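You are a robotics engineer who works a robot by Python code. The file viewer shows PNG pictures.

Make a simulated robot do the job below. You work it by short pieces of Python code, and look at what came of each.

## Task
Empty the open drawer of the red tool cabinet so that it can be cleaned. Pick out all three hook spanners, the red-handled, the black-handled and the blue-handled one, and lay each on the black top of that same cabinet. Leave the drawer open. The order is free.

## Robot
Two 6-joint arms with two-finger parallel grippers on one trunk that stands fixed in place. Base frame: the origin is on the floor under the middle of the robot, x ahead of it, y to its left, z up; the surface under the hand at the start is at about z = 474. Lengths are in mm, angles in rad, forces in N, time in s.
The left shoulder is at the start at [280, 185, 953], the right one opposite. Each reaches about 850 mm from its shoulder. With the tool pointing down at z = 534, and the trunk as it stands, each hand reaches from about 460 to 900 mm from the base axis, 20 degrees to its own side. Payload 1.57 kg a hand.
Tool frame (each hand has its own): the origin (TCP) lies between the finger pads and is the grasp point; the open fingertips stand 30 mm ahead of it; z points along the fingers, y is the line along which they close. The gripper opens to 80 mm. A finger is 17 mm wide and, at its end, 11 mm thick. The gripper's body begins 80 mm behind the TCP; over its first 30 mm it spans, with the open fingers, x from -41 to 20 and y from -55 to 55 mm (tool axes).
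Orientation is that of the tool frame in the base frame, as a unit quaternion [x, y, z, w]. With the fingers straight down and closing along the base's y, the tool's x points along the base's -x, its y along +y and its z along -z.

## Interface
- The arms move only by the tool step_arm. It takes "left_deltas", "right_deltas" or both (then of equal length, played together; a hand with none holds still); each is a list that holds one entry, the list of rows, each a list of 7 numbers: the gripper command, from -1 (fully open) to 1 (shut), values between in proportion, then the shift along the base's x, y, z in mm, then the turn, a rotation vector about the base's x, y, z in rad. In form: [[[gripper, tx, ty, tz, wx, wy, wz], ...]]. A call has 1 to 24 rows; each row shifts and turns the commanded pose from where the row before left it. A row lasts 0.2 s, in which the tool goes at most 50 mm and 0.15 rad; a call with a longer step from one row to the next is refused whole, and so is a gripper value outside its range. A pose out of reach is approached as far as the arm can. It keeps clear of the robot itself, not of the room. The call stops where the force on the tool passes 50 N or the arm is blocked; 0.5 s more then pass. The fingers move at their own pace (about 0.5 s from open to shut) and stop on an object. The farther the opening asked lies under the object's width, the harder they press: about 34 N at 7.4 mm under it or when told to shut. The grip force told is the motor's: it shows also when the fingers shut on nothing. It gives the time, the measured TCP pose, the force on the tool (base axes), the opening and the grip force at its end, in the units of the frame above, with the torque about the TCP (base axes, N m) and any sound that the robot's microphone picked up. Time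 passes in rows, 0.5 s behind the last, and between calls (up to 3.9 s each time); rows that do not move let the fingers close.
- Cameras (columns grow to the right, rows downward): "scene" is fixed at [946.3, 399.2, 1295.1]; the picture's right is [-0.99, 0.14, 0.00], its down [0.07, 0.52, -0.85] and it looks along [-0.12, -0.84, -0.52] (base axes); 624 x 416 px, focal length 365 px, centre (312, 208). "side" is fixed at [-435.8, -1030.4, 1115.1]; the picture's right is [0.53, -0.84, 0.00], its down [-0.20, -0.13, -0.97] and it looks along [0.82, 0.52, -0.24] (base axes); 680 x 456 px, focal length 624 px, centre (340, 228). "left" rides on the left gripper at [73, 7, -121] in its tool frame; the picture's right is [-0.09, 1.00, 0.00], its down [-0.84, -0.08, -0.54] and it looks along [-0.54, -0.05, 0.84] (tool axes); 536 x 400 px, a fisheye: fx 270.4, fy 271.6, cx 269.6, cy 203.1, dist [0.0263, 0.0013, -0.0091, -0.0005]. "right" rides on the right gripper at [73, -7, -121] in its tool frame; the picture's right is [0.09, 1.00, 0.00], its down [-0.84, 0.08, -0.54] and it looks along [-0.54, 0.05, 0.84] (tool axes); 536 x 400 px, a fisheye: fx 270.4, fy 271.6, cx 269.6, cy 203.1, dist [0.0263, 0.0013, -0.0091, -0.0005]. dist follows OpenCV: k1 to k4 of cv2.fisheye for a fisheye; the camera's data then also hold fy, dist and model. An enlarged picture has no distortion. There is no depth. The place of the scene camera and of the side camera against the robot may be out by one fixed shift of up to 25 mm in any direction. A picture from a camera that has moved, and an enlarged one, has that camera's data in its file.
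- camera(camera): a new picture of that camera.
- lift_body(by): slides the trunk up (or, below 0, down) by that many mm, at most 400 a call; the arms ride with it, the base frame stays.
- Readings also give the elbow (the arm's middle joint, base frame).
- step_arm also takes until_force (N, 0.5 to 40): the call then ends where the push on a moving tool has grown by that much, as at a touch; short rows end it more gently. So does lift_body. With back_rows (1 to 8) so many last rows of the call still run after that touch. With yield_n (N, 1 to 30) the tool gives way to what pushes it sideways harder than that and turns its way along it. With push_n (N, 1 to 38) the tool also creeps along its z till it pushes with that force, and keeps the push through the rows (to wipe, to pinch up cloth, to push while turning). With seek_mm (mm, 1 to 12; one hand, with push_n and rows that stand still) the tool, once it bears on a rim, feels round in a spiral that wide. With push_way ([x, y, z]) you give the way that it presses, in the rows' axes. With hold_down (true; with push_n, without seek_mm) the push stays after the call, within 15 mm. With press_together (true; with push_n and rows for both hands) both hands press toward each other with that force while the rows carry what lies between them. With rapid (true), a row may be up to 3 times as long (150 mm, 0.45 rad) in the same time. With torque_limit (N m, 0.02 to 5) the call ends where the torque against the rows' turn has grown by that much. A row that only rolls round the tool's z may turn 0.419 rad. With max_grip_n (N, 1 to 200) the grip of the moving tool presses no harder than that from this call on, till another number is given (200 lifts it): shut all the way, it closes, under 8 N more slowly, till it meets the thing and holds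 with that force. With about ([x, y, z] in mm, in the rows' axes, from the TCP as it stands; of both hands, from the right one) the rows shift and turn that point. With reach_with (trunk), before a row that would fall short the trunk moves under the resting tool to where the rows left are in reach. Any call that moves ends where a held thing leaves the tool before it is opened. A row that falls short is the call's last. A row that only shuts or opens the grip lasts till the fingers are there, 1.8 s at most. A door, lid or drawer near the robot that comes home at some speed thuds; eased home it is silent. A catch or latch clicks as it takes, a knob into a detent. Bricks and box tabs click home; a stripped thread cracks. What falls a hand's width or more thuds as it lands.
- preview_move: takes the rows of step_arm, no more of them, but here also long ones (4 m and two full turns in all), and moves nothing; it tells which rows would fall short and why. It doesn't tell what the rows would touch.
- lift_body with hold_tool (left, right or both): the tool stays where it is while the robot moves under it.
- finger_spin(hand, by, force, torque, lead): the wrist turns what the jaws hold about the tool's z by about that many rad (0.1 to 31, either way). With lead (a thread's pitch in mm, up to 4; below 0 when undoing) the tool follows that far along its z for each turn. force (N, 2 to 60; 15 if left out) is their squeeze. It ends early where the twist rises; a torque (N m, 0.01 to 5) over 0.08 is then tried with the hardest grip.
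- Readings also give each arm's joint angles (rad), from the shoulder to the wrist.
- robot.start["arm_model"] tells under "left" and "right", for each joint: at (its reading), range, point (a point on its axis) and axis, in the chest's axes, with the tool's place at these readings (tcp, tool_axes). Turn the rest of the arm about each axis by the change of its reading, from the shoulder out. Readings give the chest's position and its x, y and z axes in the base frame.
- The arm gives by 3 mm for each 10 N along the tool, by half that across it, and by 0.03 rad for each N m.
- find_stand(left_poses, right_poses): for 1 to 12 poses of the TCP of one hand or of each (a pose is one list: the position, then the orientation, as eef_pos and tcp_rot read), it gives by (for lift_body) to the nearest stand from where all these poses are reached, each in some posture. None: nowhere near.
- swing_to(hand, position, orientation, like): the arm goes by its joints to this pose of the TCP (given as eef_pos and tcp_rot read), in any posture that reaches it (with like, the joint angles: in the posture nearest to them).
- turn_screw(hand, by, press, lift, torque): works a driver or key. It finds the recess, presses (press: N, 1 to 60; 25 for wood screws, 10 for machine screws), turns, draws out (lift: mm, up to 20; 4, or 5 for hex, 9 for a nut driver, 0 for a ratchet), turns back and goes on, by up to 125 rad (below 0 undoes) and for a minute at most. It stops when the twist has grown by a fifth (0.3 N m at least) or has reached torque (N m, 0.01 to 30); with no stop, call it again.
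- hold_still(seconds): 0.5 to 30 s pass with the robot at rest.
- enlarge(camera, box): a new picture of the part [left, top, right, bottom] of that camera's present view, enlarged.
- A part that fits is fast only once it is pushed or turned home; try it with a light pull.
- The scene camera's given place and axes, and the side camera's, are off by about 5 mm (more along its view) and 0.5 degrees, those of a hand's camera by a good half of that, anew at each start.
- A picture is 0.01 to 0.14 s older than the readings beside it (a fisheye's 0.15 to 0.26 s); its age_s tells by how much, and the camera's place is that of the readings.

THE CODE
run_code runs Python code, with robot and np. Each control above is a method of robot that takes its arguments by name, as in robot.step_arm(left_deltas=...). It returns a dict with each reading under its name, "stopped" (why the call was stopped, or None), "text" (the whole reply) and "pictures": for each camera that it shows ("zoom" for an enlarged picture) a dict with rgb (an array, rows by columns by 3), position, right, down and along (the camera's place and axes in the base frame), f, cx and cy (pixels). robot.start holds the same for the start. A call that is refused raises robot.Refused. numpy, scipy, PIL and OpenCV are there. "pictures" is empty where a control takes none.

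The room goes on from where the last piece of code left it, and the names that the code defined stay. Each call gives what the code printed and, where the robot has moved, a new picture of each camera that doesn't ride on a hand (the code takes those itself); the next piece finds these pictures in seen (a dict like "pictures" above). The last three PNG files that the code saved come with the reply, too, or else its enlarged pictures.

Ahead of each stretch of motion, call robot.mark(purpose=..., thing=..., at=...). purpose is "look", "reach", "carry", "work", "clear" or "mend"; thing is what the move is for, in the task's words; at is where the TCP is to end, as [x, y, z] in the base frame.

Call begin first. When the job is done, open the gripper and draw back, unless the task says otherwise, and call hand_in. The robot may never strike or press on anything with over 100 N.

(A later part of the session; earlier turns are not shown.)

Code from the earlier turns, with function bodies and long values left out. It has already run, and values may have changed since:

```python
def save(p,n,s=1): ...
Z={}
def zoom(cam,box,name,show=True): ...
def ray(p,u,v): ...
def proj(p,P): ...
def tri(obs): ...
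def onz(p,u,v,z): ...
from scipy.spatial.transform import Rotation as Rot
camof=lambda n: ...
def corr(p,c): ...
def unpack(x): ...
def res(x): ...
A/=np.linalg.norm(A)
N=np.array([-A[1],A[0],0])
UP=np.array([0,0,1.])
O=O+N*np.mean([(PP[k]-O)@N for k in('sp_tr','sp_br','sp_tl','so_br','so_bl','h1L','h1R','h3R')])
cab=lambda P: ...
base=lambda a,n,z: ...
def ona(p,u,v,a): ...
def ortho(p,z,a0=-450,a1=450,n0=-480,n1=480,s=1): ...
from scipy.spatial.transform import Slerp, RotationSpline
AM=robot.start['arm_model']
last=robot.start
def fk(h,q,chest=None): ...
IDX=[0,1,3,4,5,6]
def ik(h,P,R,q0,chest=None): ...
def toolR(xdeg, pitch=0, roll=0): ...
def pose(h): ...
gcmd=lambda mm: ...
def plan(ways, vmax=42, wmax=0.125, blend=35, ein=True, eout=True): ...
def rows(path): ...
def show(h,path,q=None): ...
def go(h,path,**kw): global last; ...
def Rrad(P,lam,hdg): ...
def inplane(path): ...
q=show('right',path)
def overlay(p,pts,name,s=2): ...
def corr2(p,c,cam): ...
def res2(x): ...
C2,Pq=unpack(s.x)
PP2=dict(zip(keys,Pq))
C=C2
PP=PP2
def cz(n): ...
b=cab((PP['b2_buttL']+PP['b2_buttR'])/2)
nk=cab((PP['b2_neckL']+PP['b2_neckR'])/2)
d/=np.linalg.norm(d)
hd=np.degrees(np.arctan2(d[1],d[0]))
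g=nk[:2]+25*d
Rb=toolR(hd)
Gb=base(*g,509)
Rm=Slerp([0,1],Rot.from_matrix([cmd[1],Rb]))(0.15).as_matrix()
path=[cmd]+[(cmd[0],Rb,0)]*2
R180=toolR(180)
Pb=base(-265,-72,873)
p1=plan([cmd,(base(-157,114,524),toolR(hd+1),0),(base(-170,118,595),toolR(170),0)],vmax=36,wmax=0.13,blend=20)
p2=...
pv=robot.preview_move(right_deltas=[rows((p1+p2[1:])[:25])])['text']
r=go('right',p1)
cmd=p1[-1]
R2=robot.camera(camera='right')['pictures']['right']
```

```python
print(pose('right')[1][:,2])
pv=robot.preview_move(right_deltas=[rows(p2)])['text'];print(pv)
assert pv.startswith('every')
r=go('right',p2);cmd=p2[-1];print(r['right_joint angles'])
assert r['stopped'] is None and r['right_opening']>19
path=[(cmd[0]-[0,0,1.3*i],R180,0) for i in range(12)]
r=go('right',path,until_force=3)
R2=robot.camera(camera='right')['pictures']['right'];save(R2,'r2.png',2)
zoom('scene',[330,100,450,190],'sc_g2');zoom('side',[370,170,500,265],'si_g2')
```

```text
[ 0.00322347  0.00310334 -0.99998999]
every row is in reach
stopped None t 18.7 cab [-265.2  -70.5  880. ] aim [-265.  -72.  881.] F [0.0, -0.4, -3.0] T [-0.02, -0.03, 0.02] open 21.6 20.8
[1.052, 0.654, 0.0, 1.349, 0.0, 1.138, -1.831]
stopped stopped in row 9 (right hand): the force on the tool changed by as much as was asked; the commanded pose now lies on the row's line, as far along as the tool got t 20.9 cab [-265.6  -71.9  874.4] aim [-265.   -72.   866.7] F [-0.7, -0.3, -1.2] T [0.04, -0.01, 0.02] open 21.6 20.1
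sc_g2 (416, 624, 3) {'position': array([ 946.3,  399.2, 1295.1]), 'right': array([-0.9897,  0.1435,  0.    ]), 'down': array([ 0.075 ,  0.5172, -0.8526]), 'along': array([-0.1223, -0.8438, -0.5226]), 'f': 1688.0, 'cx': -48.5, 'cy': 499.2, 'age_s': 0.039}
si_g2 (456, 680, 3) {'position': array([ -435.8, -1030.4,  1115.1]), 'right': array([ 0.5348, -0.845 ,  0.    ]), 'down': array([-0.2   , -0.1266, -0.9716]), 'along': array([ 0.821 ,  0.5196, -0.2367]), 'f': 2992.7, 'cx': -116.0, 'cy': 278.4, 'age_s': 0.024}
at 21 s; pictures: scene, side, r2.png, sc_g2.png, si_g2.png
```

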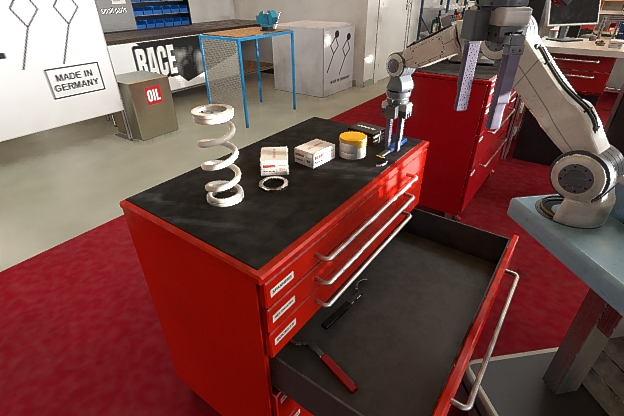

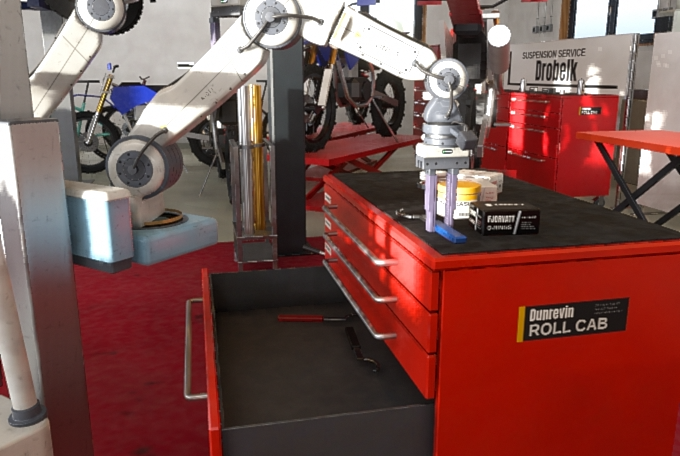

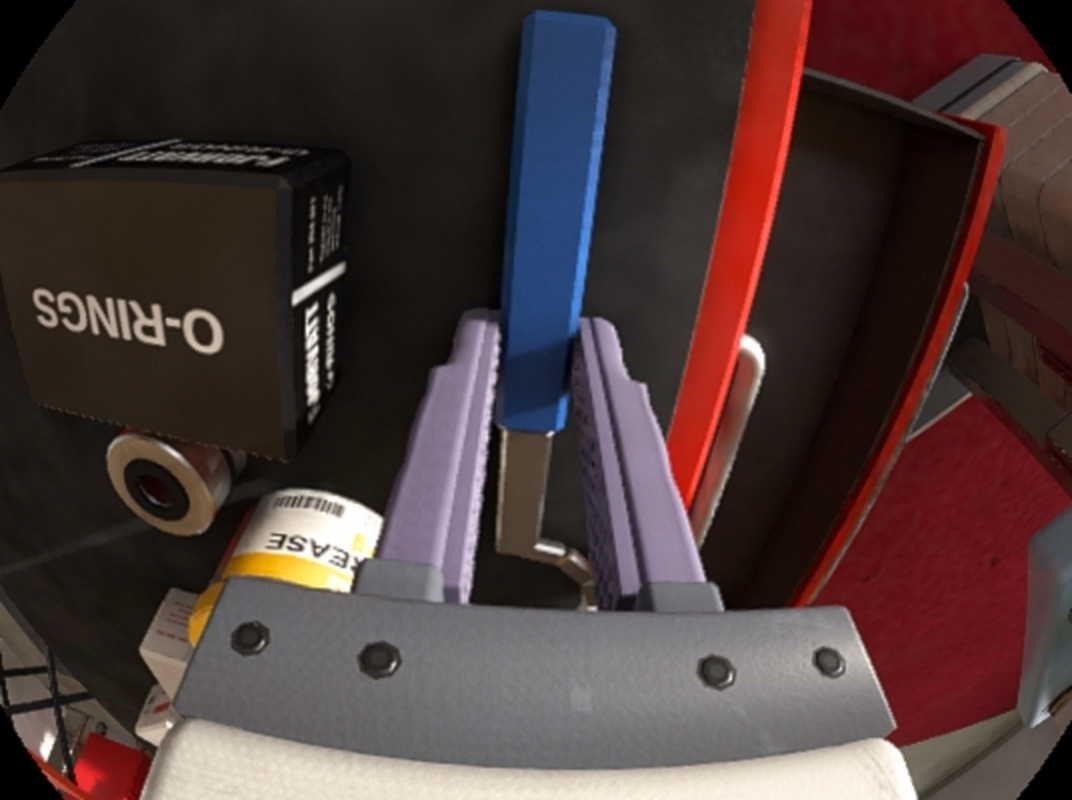

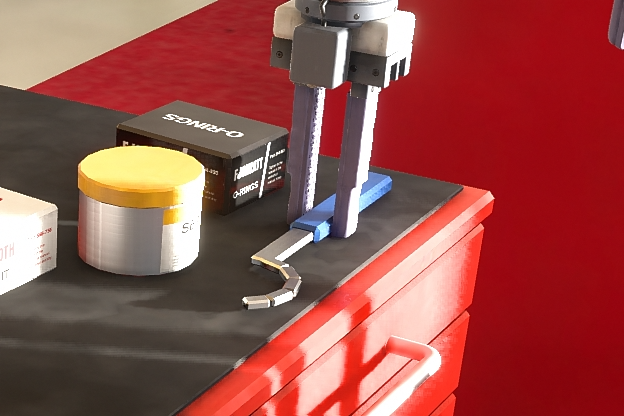

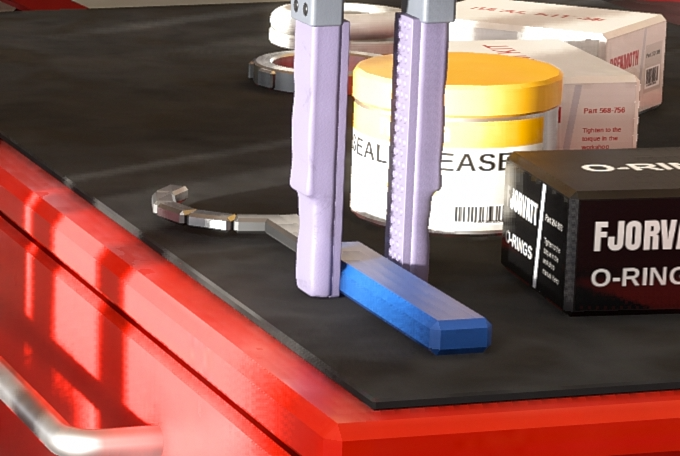

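```python
cmd=(np.r_[cmd[0][:2],874.2],R180,0)
def boxpts(x,y,z,st=5):
    g=[np.linspace(a,b,max(2,int(abs(b-a)/st)+1)) for a,b in(x,y,z)]
    P=np.stack(np.meshgrid(*g,indexing='ij'),-1);m=np.zeros(P.shape[:3],bool);m[[0,-1]]=1;m[:,[0,-1]]=1;m[:,:,[0,-1]]=1
    return P[m]
def cyl(r,z0,z1):
    return np.array([[r*np.cos(t),r*np.sin(t),z] for t in np.linspace(0,6.283,36) for z in np.linspace(z0,z1,max(2,int(abs(z1-z0)/5)))])
BODY=np.r_[boxpts((-21,21),(-44,44),(-118,-77)),boxpts((-44,-20),(-17,17),(-121,-76)),cyl(33,-140,-118),cyl(37,-158,-140),cyl(34,-195,-158)]
CAMB=boxpts((63,100),(-22,8),(-152,-114))
def fing(g):
    return np.concatenate([np.r_[boxpts((-8.5,8.5),(s*g/2,s*(g/2+11)),(0,30),2),boxpts((-10,10),(s*g/2,s*(g/2+15)),(-92,0))] for s in(1,-1)])
Mc=np.stack([A,N,UP]);tocab=lambda X:(X-O)@Mc.T
def sdbox(X,lo,hi):
    lo=np.array(lo,float);hi=np.array(hi,float);q=np.abs(X-(lo+hi)/2)-(hi-lo)/2
    return np.linalg.norm(np.maximum(q,0),axis=1)+np.minimum(q.max(1),0)
def sdcab(X):
    d=[sdbox(X,(-410,-480,601),(410,0,844)),sdbox(X,(-415,-480,818),(415,4,842)),sdbox(X,(378,-120,470),(392,320,592)),sdbox(X,(-392,-120,470),(-376,320,592)),sdbox(X,(-402,312,470),(402,338,602))]
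    for z in(646,715,785):d.append(sdbox(X,(-244,0,z-1),(244,34,z+1))-6.5)
    return np.min(d,0)
def sdbar(X,p0,p1,w,z0,z1):
    p0=np.array(p0[:2]);d=np.array(p1[:2])-p0;L=np.linalg.norm(d);d/=L;Y=X[:,:2]-p0
    return sdbox(np.c_[Y@d,Y@[-d[1],d[0]],X[:,2]],(0,-w/2,z0),(L,w/2,z1))
Pl,Rl=pose('left');LH=tocab(Pl+np.r_[BODY,CAMB,fing(80)][::4]@Rl.T)
def clear(P,R,g,q,bar=None):
    q,e=ik('right',P,R,q);_,_,pts,Rs=fk('right',q)
    B=tocab(P+np.r_[BODY,CAMB]@R.T);Fi=tocab(P+fing(g)@R.T)
    ax=Rs[5]@np.array(AM['right']['axis'][5]);u=R[:,2];v=np.cross(ax,u)
    W=tocab(pts[5]+cyl(36,-42,42)@np.stack([u,v,ax]))
    fa=tocab(np.linspace(pts[5],pts[4],25));ua=tocab(np.linspace(pts[3],pts[1],20))
    arm=np.r_[fa,ua];lh=np.linalg.norm(arm[:,None]-LH[None],axis=2).min()-60
    o=dict(body=min(sdcab(B).min(),sdcab(Fi).min()),wrist=sdcab(W).min(),fore=sdcab(fa).min()-44,camz=B[:,2].min()-474,tipz=Fi[:,2].min()-474,left=lh)
    if bar is not None:o['sp']=sdbar(Fi,*bar,22,474,486).min()
    return q,e,o
def check(path,q=None,bar=None):
    q=np.array(last['right_joint angles']) if q is None else q
    for P,R,g in path:
        q,e,o=clear(P,R,max(g,22),q,bar);print(cab(P).round(),'g%.0f'%g,q[IDX].round(2),'e%.0f'%e,' '.join('%s %.0f'%kv for kv in o.items()))
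    return q
def skim(a,n,h,hdg,p):
    # TCP pose with the middle of the tips over (a,n) and their lowest edge h over the drawer floor
    R=toolR(hdg,p);return base(a,n,474+h+8.5*abs(np.sin(np.radians(p))))-30*R[:,2],R
blk=(cab(PP['blk_neck']),cab(PP['blk_butt']))
for hdg,p in((140,45),(140,50),(135,45),(135,48),(130,45),(130,42)):
    print(hdg,p);check([(*skim(112,-9,2,hdg,p),72)],np.array([0.5,1.4,0,1.9,1,0.8,-1.5]),blk)
P,R=pose('right')
zoom('side',[385,40,505,250],'si_w3',False);zoom('scene',[360,40,440,160],'sc_w3',False)
overlay(cz('si_w3'),P+np.r_[BODY,CAMB][::7]@R.T,'a.png');overlay(cz('sc_w3'),P+np.r_[BODY,CAMB][::7]@R.T,'b.png')
zoom('scene',[310,270,385,340],'sc_blk2',False)
overlay(cz('sc_blk2'),[PP[k] for k in PP if k.startswith('blk')],'c.png',1.5)
```

```text
140 45
[ 96.   5. 503.] g72 [ 0.5   1.44  1.74  2.44  0.78 -3.  ] e27 body 9 wrist -7 fore -11 camz 39 tipz 2 left 190 sp 6
140 50
[ 94.   6. 502.] g72 [ 0.53  1.49  1.72  2.41  0.88 -3.  ] e33 body 20 wrist -7 fore -11 camz 24 tipz 2 left 204 sp 5
135 45
[ 97.   6. 503.] g72 [ 0.46  1.44  1.77  2.57  0.8  -3.  ] e29 body 16 wrist -5 fore -2 camz 39 tipz 2 left 182 sp 3
135 48
[ 96.   7. 502.] g72 [ 0.48  1.46  1.76  2.56  0.87 -3.  ] e32 body 20 wrist -3 fore -2 camz 30 tipz 2 left 190 sp 3
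130 45
[ 98.   7. 503.] g72 [ 0.42  1.44  1.8   2.71  0.84 -3.  ] e29 body 19 wrist 9 fore 8 camz 39 tipz 2 left 173 sp 1
130 42
[ 99.   6. 504.] g72 [ 0.41  1.41  1.8   2.72  0.76 -3.  ] e26 body 14 wrist 7 fore 6 camz 48 tipz 2 left 166 sp 1
si_w3 (456, 680, 3) {'position': array([ -435.8, -1030.4,  1115.1]), 'right': array([ 0.5348, -0.845 ,  0.    ]), 'down': array([-0.2   , -0.1266, -0.9716]), 'along': array([ 0.821 ,  0.5196, -0.2367]), 'f': 1353.8, 'cx': 112.0, 'cy': 408.2, 'age_s': 0.024}
sc_w3 (416, 624, 3) {'position': array([ 946.3,  399.2, 1295.1]), 'right': array([-0.9897,  0.1435,  0.    ]), 'down': array([ 0.075 ,  0.5172, -0.8526]), 'along': array([-0.1223, -0.8438, -0.5226]), 'f': 1266.0, 'cx': 6.9, 'cy': 582.4, 'age_s': 0.039}
sc_blk2 (416, 624, 3) {'position': array([ 946.3,  399.2, 1295.1]), 'right': array([-0.9897,  0.1435,  0.    ]), 'down': array([ 0.075 ,  0.5172, -0.8526]), 'along': array([-0.1223, -0.8438, -0.5226]), 'f': 2170.2, 'cx': 101.0, 'cy': -368.5, 'age_s': 0.039}
at 21 s; pictures: a.png, b.png, c.png
```

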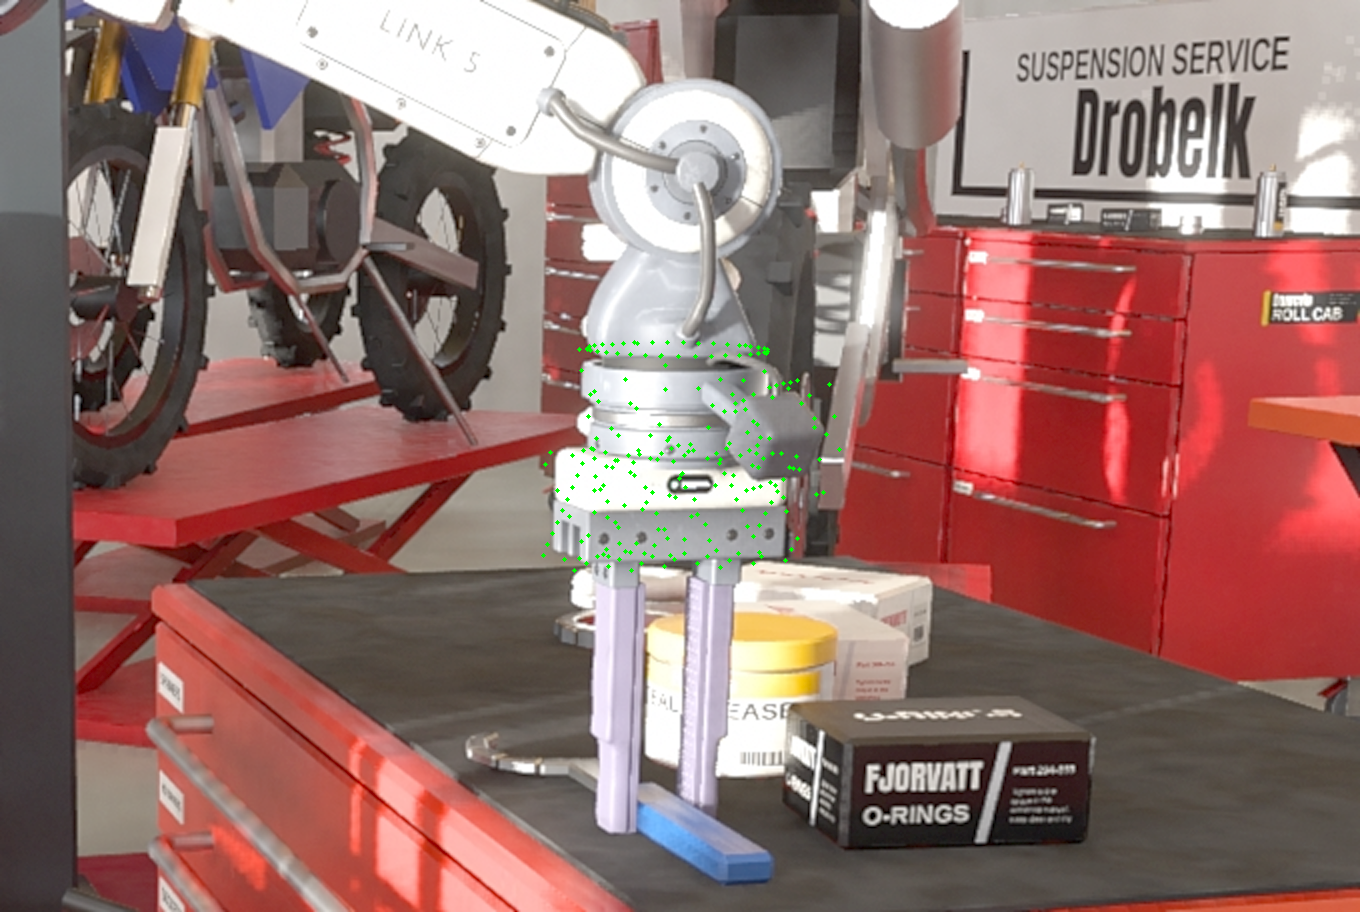

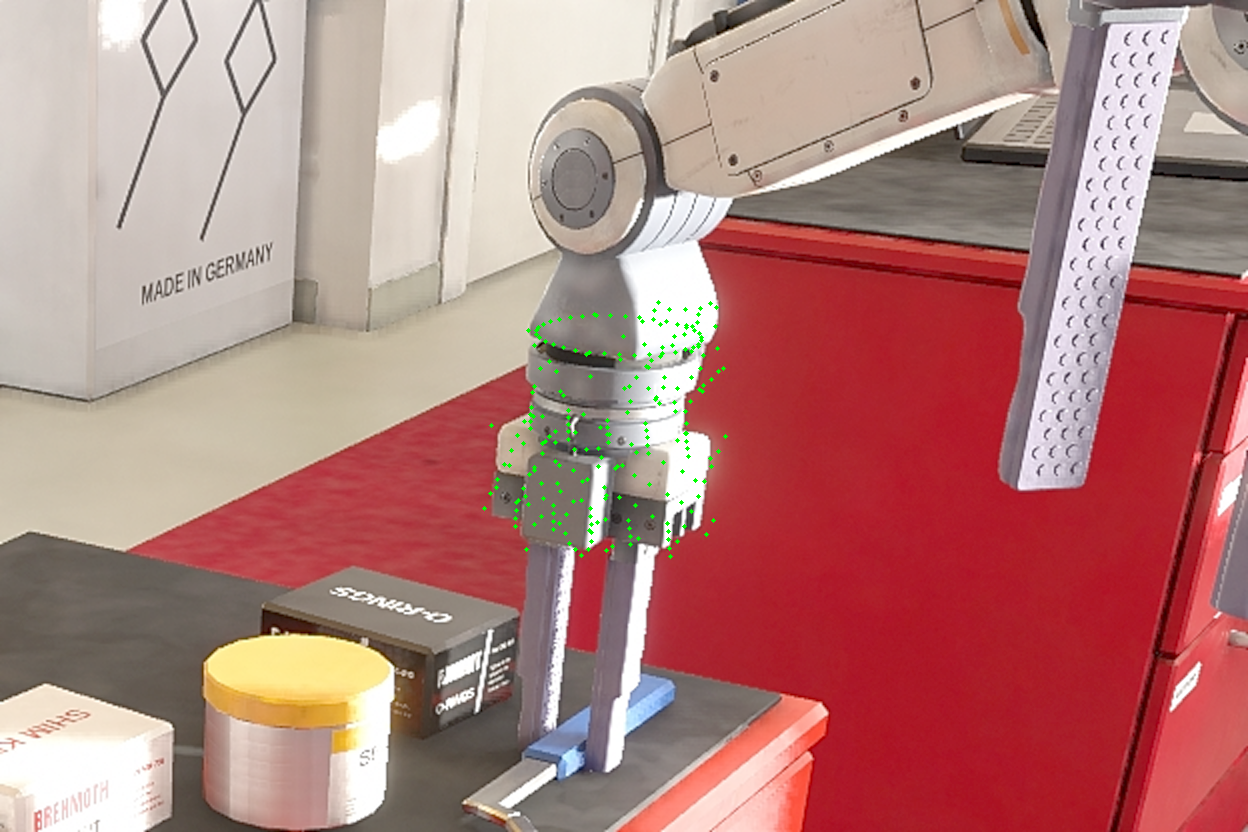

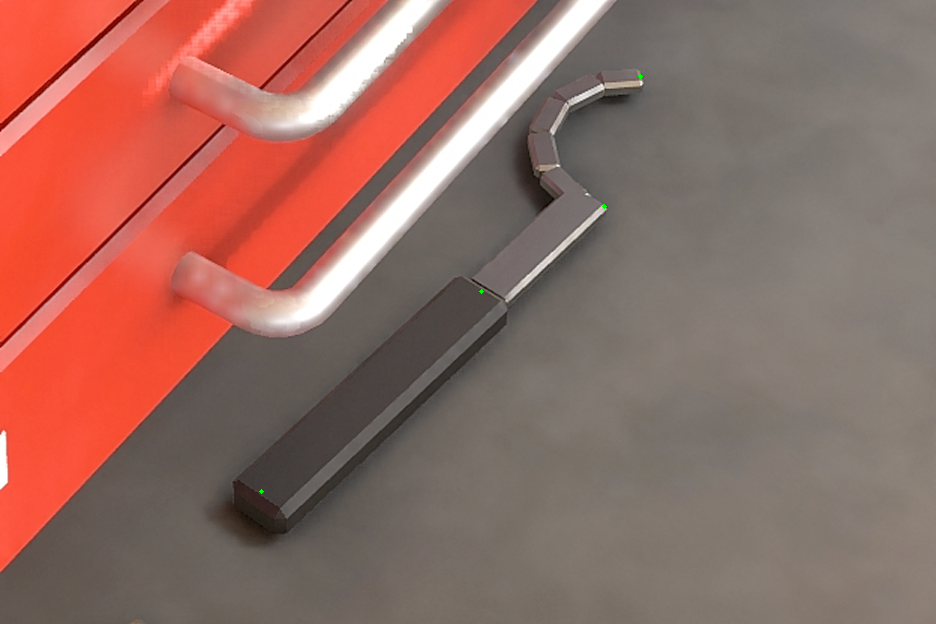

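```python
for hdg,p in((140,45),(140,50),(135,45),(135,48),(135,51),(130,48),(130,45)):
    print(hdg,p);check([(*skim(112,-10,2,hdg,p),76)],np.array([0.5,1.4,0,1.9,-1,0.8,0]),blk)
for hdg,p in((40,50),(45,48),(45,45),(50,45)):
    print(hdg,p);check([(*skim(85,-8,2,hdg,p),76)],np.array([0.,1.4,0,1.3,1.3,0.8,0]),blk)
for hdg,p in((160,15),(170,15),(150,15),(170,0)):
    print(hdg,p);check([(*skim(90,100,2,hdg,p),36)],np.array([0.5,1.4,0,1.9,-1,0.8,0]))
red=(cab(PP['red_neck']),cab(PP['red_butt']));dr=(red[1]-red[0])[:2];dr/=np.linalg.norm(dr);hr=np.degrees(np.arctan2(dr[1],dr[0]));print(hr)
for p in(0,5,10,15):
    print(p);check([(*skim(*(red[0][:2]+29*dr),0.5,hr,p),48)],np.array([0,1.4,0,1.3,0,0.8,0]),red)
```

```text
140 45
[ 96.   4. 503.] g76 [ 0.46  1.45  1.81 -0.49 -0.89 -0.08] e0 body 8 wrist 12 fore 7 camz 39 tipz 2 left 184 sp 8
140 50
[ 94.   5. 502.] g76 [ 0.48  1.5   1.8  -0.51 -1.01 -0.1 ] e0 body 19 wrist 20 fore 8 camz 24 tipz 2 left 198 sp 7
135 45
[ 97.   5. 503.] g76 [ 0.41  1.45  1.83 -0.36 -0.92 -0.07] e0 body 15 wrist 24 fore 15 camz 39 tipz 2 left 175 sp 6
135 48
[ 96.   6. 502.] g76 [ 0.43  1.48  1.83 -0.37 -1.   -0.09] e0 body 19 wrist 29 fore 17 camz 30 tipz 2 left 183 sp 5
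135 51
[ 96.   6. 502.] g76 [ 0.44  1.52  1.83 -0.38 -1.07 -0.1 ] e0 body 24 wrist 35 fore 17 camz 22 tipz 2 left 192 sp 4
130 48
[ 98.   7. 502.] g76 [ 0.38  1.49  1.85 -0.25 -1.03 -0.06] e0 body 23 wrist 41 fore 25 camz 30 tipz 2 left 174 sp 2
130 45
[ 98.   6. 503.] g76 [ 0.37  1.46  1.85 -0.24 -0.94 -0.06] e0 body 18 wrist 35 fore 24 camz 39 tipz 2 left 166 sp 3
40 50
[103.   7. 502.] g76 [-0.1   1.63  1.1   2.05 -1.01 -0.48] e0 body 20 wrist 23 fore 33 camz 24 tipz 2 left 157 sp 2
45 48
[101.   8. 502.] g76 [-0.09  1.57  1.23  1.94 -0.92 -0.43] e0 body 21 wrist 31 fore 42 camz 30 tipz 2 left 141 sp -0
45 45
[100.   7. 503.] g76 [-0.07  1.54  1.27  1.94 -0.86 -0.44] e0 body 16 wrist 25 fore 36 camz 39 tipz 2 left 132 sp -0
50 45
[ 99.   8. 503.] g76 [-0.07  1.52  1.35  1.82 -0.82 -0.37] e0 body 19 wrist 36 fore 47 camz 39 tipz 2 left 125 sp -2
160 15
[ 83. 103. 507.] g36 [ 0.29  1.27  1.95 -0.57 -0.32 -0.16] e0 body 29 wrist 28 fore 34 camz 102 tipz 2 left 108
170 15
[ 82. 101. 507.] g36 [ 0.31  1.27  1.92 -0.79 -0.29 -0.13] e0 body 25 wrist 21 fore 24 camz 102 tipz 2 left 114
150 15
[ 83. 104. 507.] g36 [ 0.26  1.27  1.98 -0.38 -0.35 -0.14] e0 body 35 wrist 38 fore 43 camz 102 tipz 2 left 100
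170 0
[ 90. 100. 506.] g36 [ 0.18  1.27  1.77  0.    0.1  -0.79] e0 body 22 wrist 8 fore 17 camz 108 tipz 2 left 81
75.04582963439391
0
[270.  64. 504.] g48 [-0.06  1.51  0.97  0.    0.66  1.11] e0 body -4 wrist 8 fore -9 camz 106 tipz 0 left 121 sp 13
5
[270.  66. 505.] g48 [-0.1   1.48  1.05 -0.14  0.58  1.27] e0 body 10 wrist 16 fore 11 camz 106 tipz 1 left 112 sp 13
10
[271.  69. 506.] g48 [-0.14  1.46  1.1  -0.32  0.53  1.46] e0 body 16 wrist 30 fore 32 camz 104 tipz 0 left 106 sp 13
15
[272.  71. 506.] g48 [-0.18  1.46  1.14 -0.52  0.51  1.68] e0 body 27 wrist 45 fore 52 camz 101 tipz 0 left 104 sp 13
at 21 s; pictures: none, as the robot has not moved
```

```python
def planj(ways,q0,seeds=None,vmax=42,wmax=0.125,blend=50,ein=True,eout=True):
    qs=[];q=np.array(q0,float)
    for i,w in enumerate(ways):
        if seeds and i in seeds:q=q.copy();q[4],q[5]=seeds[i]
        q,e=ik('right',w[0],w[1],q);assert e<0.5,(i,e,q);qs.append(np.r_[q,w[2]])
    qs=np.array(qs)
    dist=lambda a,b:max(np.linalg.norm(a[0]-b[0]),Rot.from_matrix(a[1]@b[1].T).magnitude()*vmax/wmax,1e-6)
    s=np.r_[0,np.cumsum([dist(a,b) for a,b in zip(ways[:-1],ways[1:])])];M=int(s[-1]/2)+5;ss=np.linspace(0,s[-1],M)
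    X=np.stack([np.interp(ss,s,qs[:,j]) for j in range(8)],1);k=int(blend/(ss[1]-ss[0]))
    Xp=np.r_[2*X[0]-X[k:0:-1],X,2*X[-1]-X[-2:-k-2:-1]];w=np.hanning(2*k+1);w/=w.sum()
    X=np.stack([np.convolve(Xp[:,j],w,'valid') for j in range(8)],1)
    def f(x):
        p,r,_,_=fk('right',x[:7]);return p,Rot.from_matrix(r).as_matrix(),x[7]
    D=[f(x) for x in X];s2=np.r_[0,np.cumsum([dist(a,b) for a,b in zip(D[:-1],D[1:])])]
    n=1
    while True:
        v=np.array([min(1,(i+0.7)/2.5 if ein else 1,(n-1-i+0.6)/3 if eout else 1) for i in range(n)])
        if v.sum()*vmax>=s2[-1]:break
        n+=1
    u=np.cumsum(v)/v.sum()*s2[-1]
    out=[ways[0]]+[f(np.array([np.interp(t,s2,X[:,j]) for j in range(8)])) for t in u];out[-1]=ways[-1]
    return out
def wr(a,n,z,lam,hdg,g):
    P=base(a,n,z);return (P,Rrad(P,lam,hdg),g)
rel=[cmd,(cmd[0],R180,42),(cmd[0],R180,42)]
pre=(*skim(88,38,42,135,48),78)
pA=planj([rel[-1],(base(-265,-70,918),R180,42),wr(-150,120,915,4,168,55),wr(-20,135,710,23,148,70),pre],last['right_joint angles'],{3:(0,-0.3)},vmax=46,wmax=0.135,blend=45)
print(len(pA));q=check(pA,bar=blk)
pB=plan([pre,(*skim(118,-6,19,135,48),78),(*skim(123,-11,3,135,48),78)],vmax=20,blend=10)
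q=check(pB,q,blk)
print(robot.preview_move(right_deltas=[rows(pA)])['text'])
```

```text
Traceback (most recent call last):
  File "code24", line 28, in <module>
    pA=planj([rel[-1],(base(-265,-70,918),R180,42),wr(-150,120,915,4,168,55),wr(-20,135,710,23,148,70),pre],last['right_joint angles'],{3:(0,-0.3)},vmax=46,wmax=0.135,blend=45)
  File "code24", line 6, in planj
    q,e=ik('right',w[0],w[1],q);assert e<0.5,(i,e,q);qs.append(np.r_[q,w[2]])
                                       ^^^^^
AssertionError: (3, np.float64(18.979570130474954), array([ 4.07501510e-01,  5.63850879e-01,  0.00000000e+00,  2.56563000e+00,
       -6.35610951e-04, -3.21955671e-01, -6.31364515e-01]))
at 21 s; pictures: none, as the robot has not moved
```

```python
pA=planj([rel[-1],(base(-265,-70,918),R180,42),wr(-130,100,915,2,168,55),wr(60,110,620,24,142,72),pre],last['right_joint angles'],{3:(0,-0.3)},vmax=46,wmax=0.135,blend=45)
print(len(pA));q=check(pA,bar=blk)
pB=plan([pre,(*skim(118,-6,19,135,48),78),(*skim(123,-11,3,135,48),78)],vmax=20,blend=10)
q=check(pB,q,blk)
print(robot.preview_move(right_deltas=[rows(pA)])['text'])
```

```text
21
[-265.  -72.  874.] g42 [ 1.05  0.66  1.35 -0.    1.13 -1.83] e0 body 0 wrist 219 fore 211 camz 476 tipz 370 left 240 sp 483
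[-265.  -72.  886.] g42 [ 1.05  0.65  1.33 -0.    1.16 -1.83] e0 body 13 wrist 232 fore 224 camz 489 tipz 383 left 238 sp 492
[-259.  -66.  914.] g42 [ 1.04  0.6   1.32 -0.    1.22 -1.82] e0 body 40 wrist 259 fore 251 camz 516 tipz 410 left 229 sp 509
[-226.  -40.  925.] g45 [ 0.99  0.48  1.48 -0.    1.17 -1.72] e0 body 51 wrist 270 fore 262 camz 527 tipz 421 left 204 sp 496
[-195.   -9.  927.] g48 [ 0.93  0.37  1.66 -0.    1.1  -1.62] e0 body 53 wrist 272 fore 264 camz 529 tipz 423 left 183 sp 482
[-168.   26.  926.] g50 [ 0.88  0.26  1.83 -0.    1.04 -1.53] e0 body 53 wrist 272 fore 264 camz 528 tipz 421 left 168 sp 469
[-146.   64.  922.] g53 [ 0.82  0.15  1.99 -0.    0.98 -1.43] e0 body 55 wrist 274 fore 267 camz 523 tipz 417 left 163 sp 459
[-124.   90.  902.] g56 [ 0.76  0.09  2.14 -0.    0.86 -1.32] e0 body 55 wrist 264 fore 256 camz 503 tipz 396 left 159 sp 435
[-103.   74.  867.] g57 [ 0.7   0.18  2.17 -0.    0.7  -1.21] e0 body 27 wrist 227 fore 220 camz 465 tipz 360 left 151 sp 393
[-80.  61. 832.] g59 [ 0.64  0.27  2.19 -0.    0.54 -1.1 ] e0 body 12 wrist 191 fore 185 camz 428 tipz 323 left 140 sp 348
[-56.  53. 796.] g61 [ 0.58  0.37  2.22 -0.    0.38 -0.99] e0 body -7 wrist 156 fore 151 camz 389 tipz 285 left 131 sp 303
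[-32.  51. 759.] g63 [ 0.52  0.47  2.25 -0.    0.21 -0.88] e0 body -7 wrist 124 fore 122 camz 350 tipz 248 left 124 sp 260
[ -7.  55. 723.] g65 [ 0.45  0.58  2.28 -0.    0.03 -0.76] e0 body -7 wrist 100 fore 101 camz 312 tipz 211 left 119 sp 221
[ 17.  66. 688.] g67 [ 0.38  0.69  2.3  -0.   -0.16 -0.63] e0 body -7 wrist 90 fore 95 camz 274 tipz 175 left 102 sp 188
[ 39.  83. 654.] g69 [ 0.31  0.8   2.34 -0.   -0.36 -0.5 ] e0 body -5 wrist 88 fore 93 camz 238 tipz 142 left 81 sp 158
[ 58. 102. 621.] g72 [ 0.25  0.94  2.36 -0.01 -0.58 -0.36] e0 body 20 wrist 94 fore 102 camz 202 tipz 109 left 62 sp 129
[ 66.  82. 593.] g74 [ 0.3   1.08  2.29 -0.11 -0.77 -0.29] e0 body 15 wrist 82 fore 88 camz 165 tipz 83 left 81 sp 95
[ 70.  65. 570.] g76 [ 0.36  1.2   2.22 -0.21 -0.93 -0.24] e0 body 15 wrist 79 fore 72 camz 125 tipz 63 left 115 sp 66
[ 72.  57. 554.] g77 [ 0.41  1.3   2.16 -0.29 -1.06 -0.2 ] e0 body 20 wrist 75 fore 59 camz 94 tipz 50 left 145 sp 47
[ 72.  54. 545.] g78 [ 0.44  1.36  2.12 -0.34 -1.14 -0.17] e0 body 24 wrist 77 fore 52 camz 77 tipz 44 left 163 sp 37
[ 72.  54. 542.] g78 [ 0.45  1.39  2.11 -0.36 -1.17 -0.16] e0 body 26 wrist 79 fore 49 camz 70 tipz 42 left 169 sp 34
[ 72.  54. 542.] g78 [ 0.45  1.39  2.11 -0.36 -1.17 -0.16] e0 body 26 wrist 79 fore 49 camz 70 tipz 42 left 169 sp 34
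[ 75.  50. 541.] g78 [ 0.44  1.39  2.09 -0.35 -1.15 -0.16] e0 body 25 wrist 76 fore 47 camz 69 tipz 40 left 169 sp 31
[ 80.  42. 536.] g78 [ 0.43  1.4   2.05 -0.35 -1.12 -0.14] e0 body 21 wrist 69 fore 42 camz 64 tipz 36 left 168 sp 24
[ 89.  29. 530.] g78 [ 0.42  1.41  1.99 -0.35 -1.08 -0.12] e0 body 15 wrist 57 fore 34 camz 57 tipz 29 left 168 sp 17
[ 98.  17. 523.] g78 [ 0.41  1.42  1.92 -0.35 -1.03 -0.1 ] e0 body 9 wrist 43 fore 27 camz 51 tipz 23 left 168 sp 11
[104.   8. 514.] g78 [ 0.4   1.45  1.87 -0.35 -1.   -0.08] e0 body 11 wrist 33 fore 21 camz 42 tipz 14 left 171 sp 10
[106.   6. 506.] g78 [ 0.4   1.47  1.83 -0.35 -0.99 -0.07] e0 body 17 wrist 29 fore 19 camz 34 tipz 6 left 175 sp 7
[107.   5. 503.] g78 [ 0.4   1.48  1.82 -0.35 -0.99 -0.07] e0 body 18 wrist 28 fore 18 camz 31 tipz 3 left 177 sp 6
every row is in reach
at 21 s; pictures: scene, side
```

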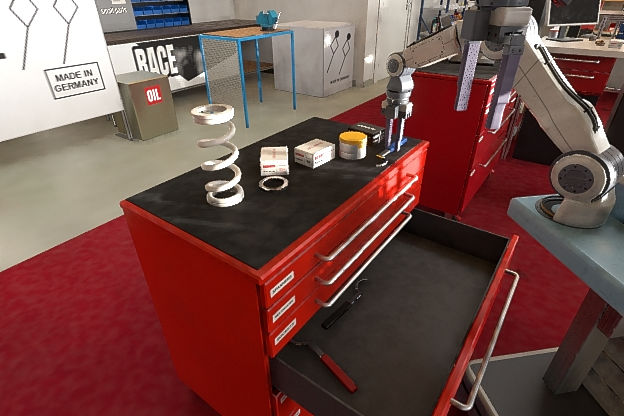

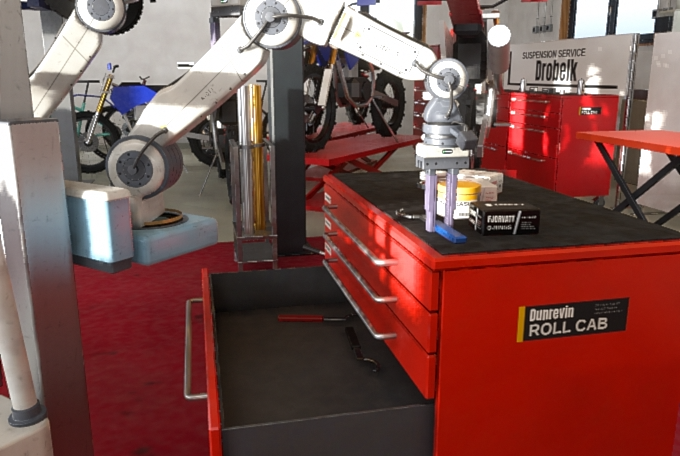

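```python
def inplane2(path,z0,z1):
    ip=inplane(path);out=[path[0]]
    for a,b in zip(path[1:],ip[1:]):
        w=float(np.clip((a[0][2]-z0)/(z1-z0),0,1));out.append((a[0],Slerp([0,1],Rot.from_matrix([a[1],b[1]]))(w).as_matrix(),a[2]))
    return out
HB,PB=134,51
pre=(*skim(90,36,26,HB,PB),79)
pA=inplane2(plan([rel[-1],(base(-265,-70,918),R180,42),wr(-150,120,915,2,168,50),wr(50,135,625,20,144,66),pre],vmax=46,wmax=0.135,blend=45),580,625)
print(len(pA));q=check(pA,bar=blk)
pB=plan([pre,(*skim(118,-6,16,HB,PB),79),(*skim(123,-10.5,3,HB,PB),79)],vmax=20,blend=8)
q=check(pB,q,blk)
print(robot.preview_move(right_deltas=[rows(rel+pA[1:])])['text'])
```

```text
22
[-265.  -72.  874.] g42 [ 1.05  0.66  1.35 -0.    1.13 -1.83] e0 body 0 wrist 219 fore 211 camz 476 tipz 370 left 240 sp 483
[-265.  -71.  886.] g42 [ 1.05  0.64  1.34 -0.    1.16 -1.83] e0 body 12 wrist 231 fore 223 camz 488 tipz 382 left 238 sp 492
[-262.  -65.  910.] g42 [ 1.05  0.6   1.33 -0.    1.21 -1.83] e0 body 36 wrist 256 fore 248 camz 512 tipz 406 left 231 sp 508
[-243.  -34.  917.] g44 [ 1.03  0.48  1.51 -0.    1.15 -1.77] e0 body 43 wrist 262 fore 254 camz 519 tipz 413 left 210 sp 501
[-220.    4.  917.] g45 [ 0.99  0.35  1.71 -0.    1.06 -1.7 ] e0 body 43 wrist 262 fore 254 camz 519 tipz 412 left 190 sp 488
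[-197.   42.  916.] g47 [ 0.96  0.23  1.89 -0.    1.   -1.62] e0 body 43 wrist 264 fore 257 camz 518 tipz 412 left 176 sp 478
[-174.   80.  916.] g48 [ 0.91  0.12  2.05 -0.    0.95 -1.53] e0 body 59 wrist 271 fore 265 camz 517 tipz 411 left 171 sp 469
[-151.  113.  911.] g50 [ 0.85  0.02  2.19 -0.    0.9  -1.42] e0 body 82 wrist 279 fore 272 camz 512 tipz 406 left 168 sp 458
[-127.  122.  881.] g52 [ 0.77  0.03  2.29  0.    0.75 -1.29] e0 body 77 wrist 258 fore 251 camz 481 tipz 375 left 158 sp 424
[-102.  124.  845.] g54 [ 0.68  0.1   2.38  0.    0.57 -1.15] e0 body 52 wrist 229 fore 223 camz 443 tipz 338 left 150 sp 383
[-77. 126. 809.] g56 [ 0.6   0.19  2.45  0.    0.37 -1.02] e0 body 42 wrist 202 fore 198 camz 405 tipz 300 left 141 sp 343
[-52. 127. 772.] g58 [ 0.51  0.3   2.5   0.    0.17 -0.88] e0 body 43 wrist 178 fore 177 camz 366 tipz 263 left 123 sp 303
[-27. 129. 736.] g60 [ 0.43  0.44  2.52 -0.01 -0.03 -0.74] e0 body 43 wrist 159 fore 161 camz 328 tipz 226 left 109 sp 263
[ -2. 131. 700.] g62 [ 0.36  0.59  2.52 -0.   -0.22 -0.62] e0 body 47 wrist 146 fore 149 camz 289 tipz 189 left 100 sp 225
[ 23. 133. 664.] g64 [ 0.29  0.74  2.49 -0.   -0.39 -0.49] e0 body 45 wrist 127 fore 133 camz 251 tipz 153 left 80 sp 187
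[ 46. 132. 629.] g66 [ 0.23  0.89  2.44 -0.   -0.54 -0.39] e0 body 49 wrist 115 fore 123 camz 215 tipz 119 left 58 sp 152
[ 55. 118. 604.] g69 [ 0.25  1.01  2.39 -0.05 -0.72 -0.32] e0 body 43 wrist 107 fore 115 camz 185 tipz 94 left 62 sp 123
[ 60. 100. 583.] g72 [ 0.32  1.14  2.33 -0.17 -0.9  -0.26] e0 body 37 wrist 99 fore 97 camz 150 tipz 75 left 95 sp 94
[ 65.  82. 561.] g74 [ 0.38  1.27  2.25 -0.25 -1.05 -0.22] e0 body 36 wrist 94 fore 76 camz 110 tipz 56 left 131 sp 65
[ 70.  66. 542.] g77 [ 0.42  1.38  2.15 -0.3  -1.16 -0.19] e0 body 36 wrist 89 fore 58 camz 75 tipz 39 left 161 sp 40
[ 73.  56. 530.] g78 [ 0.44  1.44  2.08 -0.33 -1.22 -0.17] e0 body 39 wrist 88 fore 47 camz 54 tipz 30 left 178 sp 25
[ 74.  53. 526.] g79 [ 0.44  1.47  2.05 -0.34 -1.25 -0.16] e0 body 40 wrist 85 fore 43 camz 46 tipz 26 left 184 sp 20
[ 74.  53. 526.] g79 [ 0.44  1.47  2.05 -0.34 -1.25 -0.16] e0 body 40 wrist 85 fore 43 camz 46 tipz 26 left 184 sp 20
[ 77.  48. 524.] g79 [ 0.44  1.47  2.04 -0.34 -1.23 -0.16] e0 body 38 wrist 81 fore 41 camz 45 tipz 25 left 183 sp 16
[ 84.  38. 522.] g79 [ 0.43  1.47  2.   -0.34 -1.19 -0.14] e0 body 32 wrist 70 fore 37 camz 42 tipz 23 left 181 sp 11
[ 94.  23. 518.] g79 [ 0.41  1.47  1.93 -0.34 -1.13 -0.11] e0 body 23 wrist 55 fore 30 camz 38 tipz 19 left 178 sp 7
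[102.  11. 514.] g79 [ 0.4   1.48  1.88 -0.33 -1.09 -0.09] e0 body 18 wrist 42 fore 25 camz 34 tipz 15 left 178 sp 9
[106.   7. 506.] g79 [ 0.4   1.5   1.84 -0.33 -1.07 -0.08] e0 body 22 wrist 38 fore 22 camz 26 tipz 6 left 181 sp 6
[107.   6. 502.] g79 [ 0.39  1.51  1.82 -0.33 -1.07 -0.08] e0 body 24 wrist 37 fore 21 camz 23 tipz 3 left 183 sp 5
every row is in reach
at 21 s; pictures: scene, side
```

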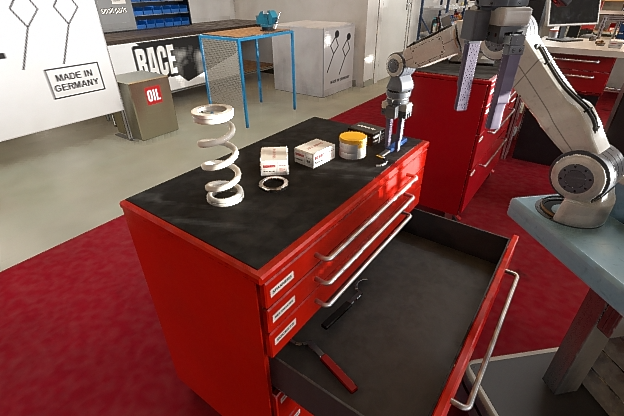

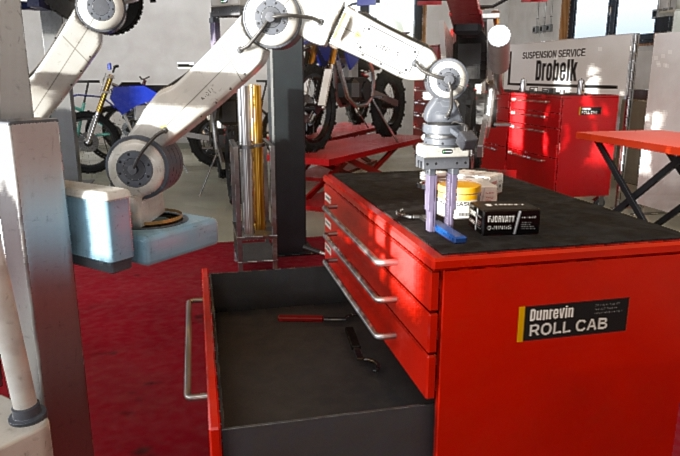

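```python
upB=(base(-262,-66,914),R180,42)
p0=rel+plan([rel[-1],(base(-265,-72,894),R180,42),upB],vmax=40,blend=8)[1:]
robot.mark(purpose='clear',thing='blue-handled hook spanner',at=[float(x) for x in upB[0]])
r=go('right',p0);cmd=p0[-1]
assert r['stopped'] is None and r['right_opening']>35
pA=inplane2(plan([cmd,wr(-150,115,912,2,168,50),wr(50,132,625,19,144,66),pre],vmax=46,wmax=0.135,blend=60),580,625)
pv=robot.preview_move(right_deltas=[rows(pA)])['text'];print(pv);assert pv.startswith('every')
robot.mark(purpose='reach',thing='black-handled hook spanner',at=[float(x) for x in pB[-1][0]])
r=go('right',pA);cmd=pA[-1];print(r['right_joint angles'],Rot.from_matrix(pose('right')[1]@cmd[1].T).as_rotvec())
R3=robot.camera(camera='right')['pictures']['right'];overlay(corr2(R3,C['right'],'right'),[PP[k] for k in PP if k[:3] in('blk','red')],'r3.png')
zoom('side',[270,170,450,400],'si_w4');zoom('scene',[290,190,440,350],'sc_w4')
```

```text
stopped None t 22.8 cab [-260.9  -65.3  912.1] aim [-262.  -66.  914.] F [1.0, -0.3, 0.4] T [-0.01, -0.02, -0.03] open 41.8 0.2
every row is in reach
stopped None t 27.3 cab [ 74.2  53.8 526. ] aim [ 73.8  52.8 525.5] F [-1.1, -0.2, -0.8] T [0.0, 0.02, -0.01] open 78.8 0.0
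[0.447, 1.484, 0.0, 2.044, -0.349, -1.25, -0.164] [ 0.0005148  -0.00139207  0.00024934]
si_w4 (456, 680, 3) {'position': array([ -435.8, -1030.4,  1115.1]), 'right': array([ 0.5348, -0.845 ,  0.    ]), 'down': array([-0.2   , -0.1266, -0.9716]), 'along': array([ 0.821 ,  0.5196, -0.2367]), 'f': 1236.1, 'cx': 300.3, 'cy': 115.0, 'age_s': 0.041}
sc_w4 (416, 624, 3) {'position': array([ 946.3,  399.2, 1295.1]), 'right': array([-0.9897,  0.1435,  0.    ]), 'down': array([ 0.075 ,  0.5172, -0.8526]), 'along': array([-0.1223, -0.8438, -0.5226]), 'f': 949.5, 'cx': 174.2, 'cy': 46.8, 'age_s': 0.023}
at 27 s; pictures: scene, side, r3.png, si_w4.png, sc_w4.png
```

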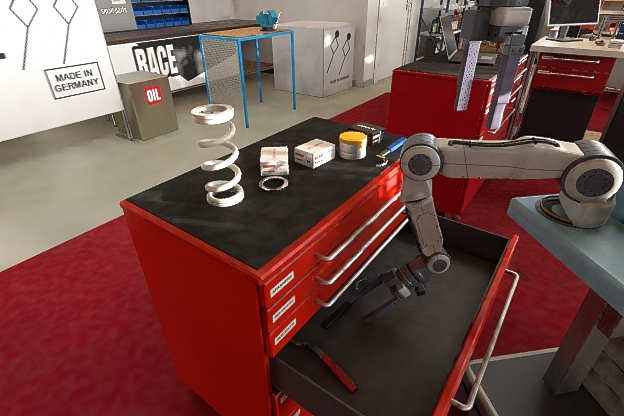

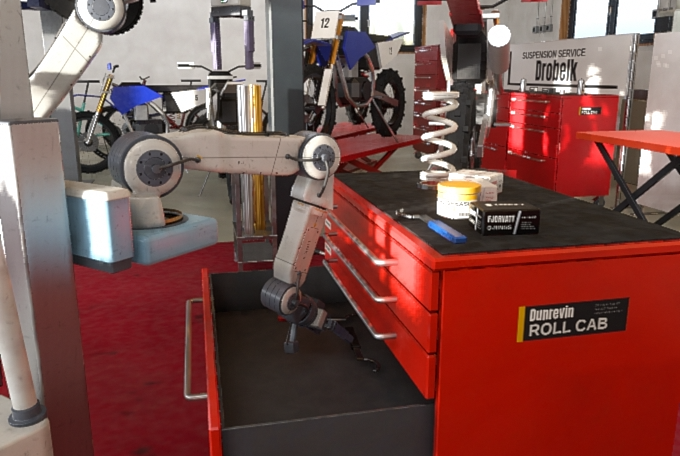

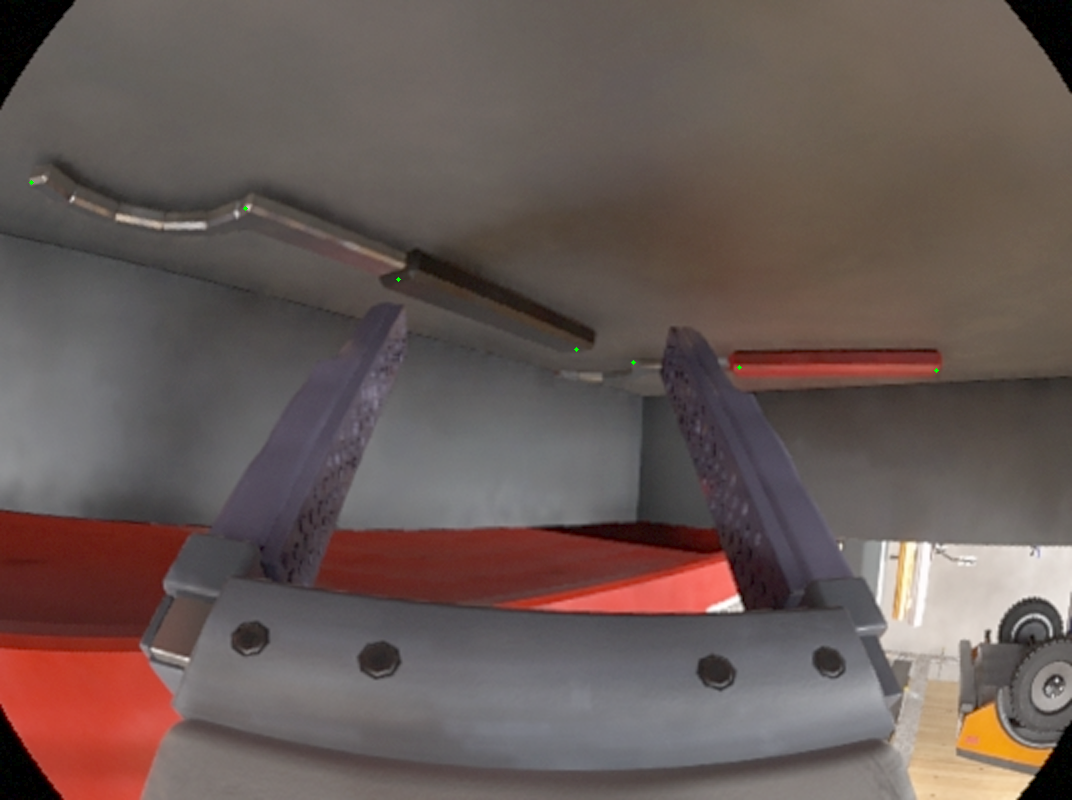

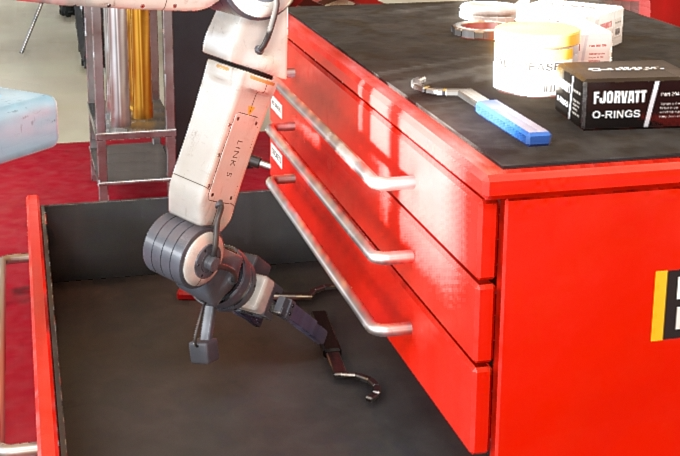

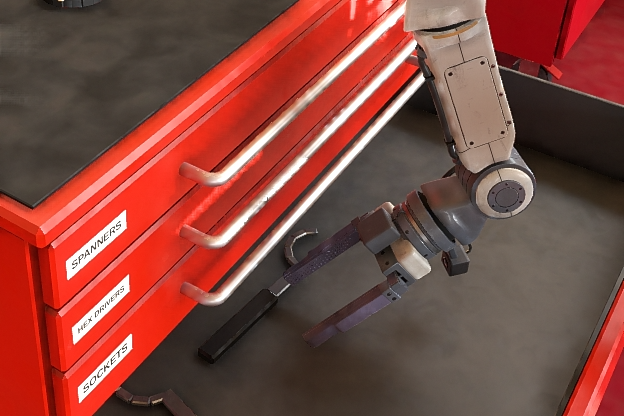

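```python
pB=plan([pre,(*skim(118,-6,17,HB,PB),79),(*skim(123,-11,3,HB,PB),79)],vmax=20,blend=8)
r=go('right',pB);cmd=pB[-1];print(r['right_joint angles'])
R3=robot.camera(camera='right')['pictures']['right'];overlay(corr2(R3,C['right'],'right'),[PP[k] for k in PP if k[:3] in('blk','red')],'r3.png')
zoom('side',[270,170,450,400],'si_w4');zoom('scene',[300,240,420,345],'sc_w4')
def hv(h):return np.array([np.cos(np.radians(h)),np.sin(np.radians(h))])
off=lambda p:8.5*np.cos(np.radians(p))+6*np.tan(np.radians(p))
c0=np.array([123,-11])+off(PB)*hv(HB)-39.5*hv(HB-90);print(c0)
def drag(t):
    u=np.clip((t-0.08)/0.92,0,1)
    h=HB+(158-HB)*u;p=PB+(14-PB)*u;g=79+(42-79)*min(1,t*1.1)
    c=c0+np.array([4*min(1,t*8)-6*t,116*t])
    return (*skim(*(c-off(p)*hv(h)+g/2*hv(h-90)),3,h,p),g)
v=np.array([.4,.7,1,1,1,1,1,1,.7,.3]);pD=[cmd]+[drag(t) for t in np.cumsum(v)/v.sum()]
check(pD);print(robot.preview_move(right_deltas=[rows(pD)])['text'])
```

```text
stopped None t 29.2 cab [105.6   6.2 503. ] aim [106.8   5.8 502.5] F [-0.1, -0.9, 0.3] T [-0.01, 0.0, -0.06] open 78.8 0.0
[0.401, 1.525, 0.0, 1.808, -0.339, -1.072, -0.08]
si_w4 (456, 680, 3) {'position': array([ -435.8, -1030.4,  1115.1]), 'right': array([ 0.5348, -0.845 ,  0.    ]), 'down': array([-0.2   , -0.1266, -0.9716]), 'along': array([ 0.821 ,  0.5196, -0.2367]), 'f': 1236.1, 'cx': 300.3, 'cy': 115.0, 'age_s': 0.046}
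sc_w4 (416, 624, 3) {'position': array([ 946.3,  399.2, 1295.1]), 'right': array([-0.9897,  0.1435,  0.    ]), 'down': array([ 0.075 ,  0.5172, -0.8526]), 'along': array([-0.1223, -0.8438, -0.5226]), 'f': 1446.8, 'cx': 121.8, 'cy': -126.8, 'age_s': 0.028}
[ 85.72320525 -29.26123235]
[107.   6. 502.] g79 [ 0.4   1.51  1.82 -0.33 -1.07 -0.08] e0 body 23 wrist 36 fore 21 camz 23 tipz 3 left 183
[107.  11. 502.] g77 [ 0.39  1.51  1.83 -0.32 -1.08 -0.08] e0 body 27 wrist 41 fore 24 camz 23 tipz 3 left 182
[108.  20. 503.] g73 [ 0.38  1.49  1.86 -0.33 -1.05 -0.09] e0 body 27 wrist 43 fore 26 camz 29 tipz 3 left 176
[104.  32. 504.] g68 [ 0.39  1.44  1.9  -0.38 -0.95 -0.11] e0 body 24 wrist 42 fore 27 camz 44 tipz 3 left 167
[101.  45. 506.] g63 [ 0.38  1.4   1.92 -0.41 -0.84 -0.12] e0 body 22 wrist 42 fore 28 camz 58 tipz 3 left 157
[ 99.  57. 507.] g58 [ 0.37  1.36  1.94 -0.45 -0.73 -0.12] e0 body 23 wrist 35 fore 29 camz 72 tipz 3 left 146
[ 97.  68. 507.] g53 [ 0.35  1.33  1.95 -0.47 -0.62 -0.13] e0 body 23 wrist 30 fore 30 camz 85 tipz 3 left 135
[ 95.  80. 508.] g48 [ 0.32  1.3   1.95 -0.5  -0.51 -0.13] e0 body 23 wrist 28 fore 32 camz 96 tipz 3 left 123
[ 94.  92. 508.] g43 [ 0.29  1.28  1.95 -0.52 -0.4  -0.12] e0 body 25 wrist 28 fore 34 camz 100 tipz 3 left 110
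[ 94. 101. 508.] g42 [ 0.26  1.27  1.94 -0.52 -0.33 -0.12] e0 body 29 wrist 30 fore 36 camz 103 tipz 3 left 100
[ 94. 105. 508.] g42 [ 0.24  1.26  1.94 -0.53 -0.29 -0.12] e0 body 31 wrist 32 fore 38 camz 104 tipz 3 left 95
every row is in reach
at 29 s; pictures: scene, side, r3.png, si_w4.png, sc_w4.png
```

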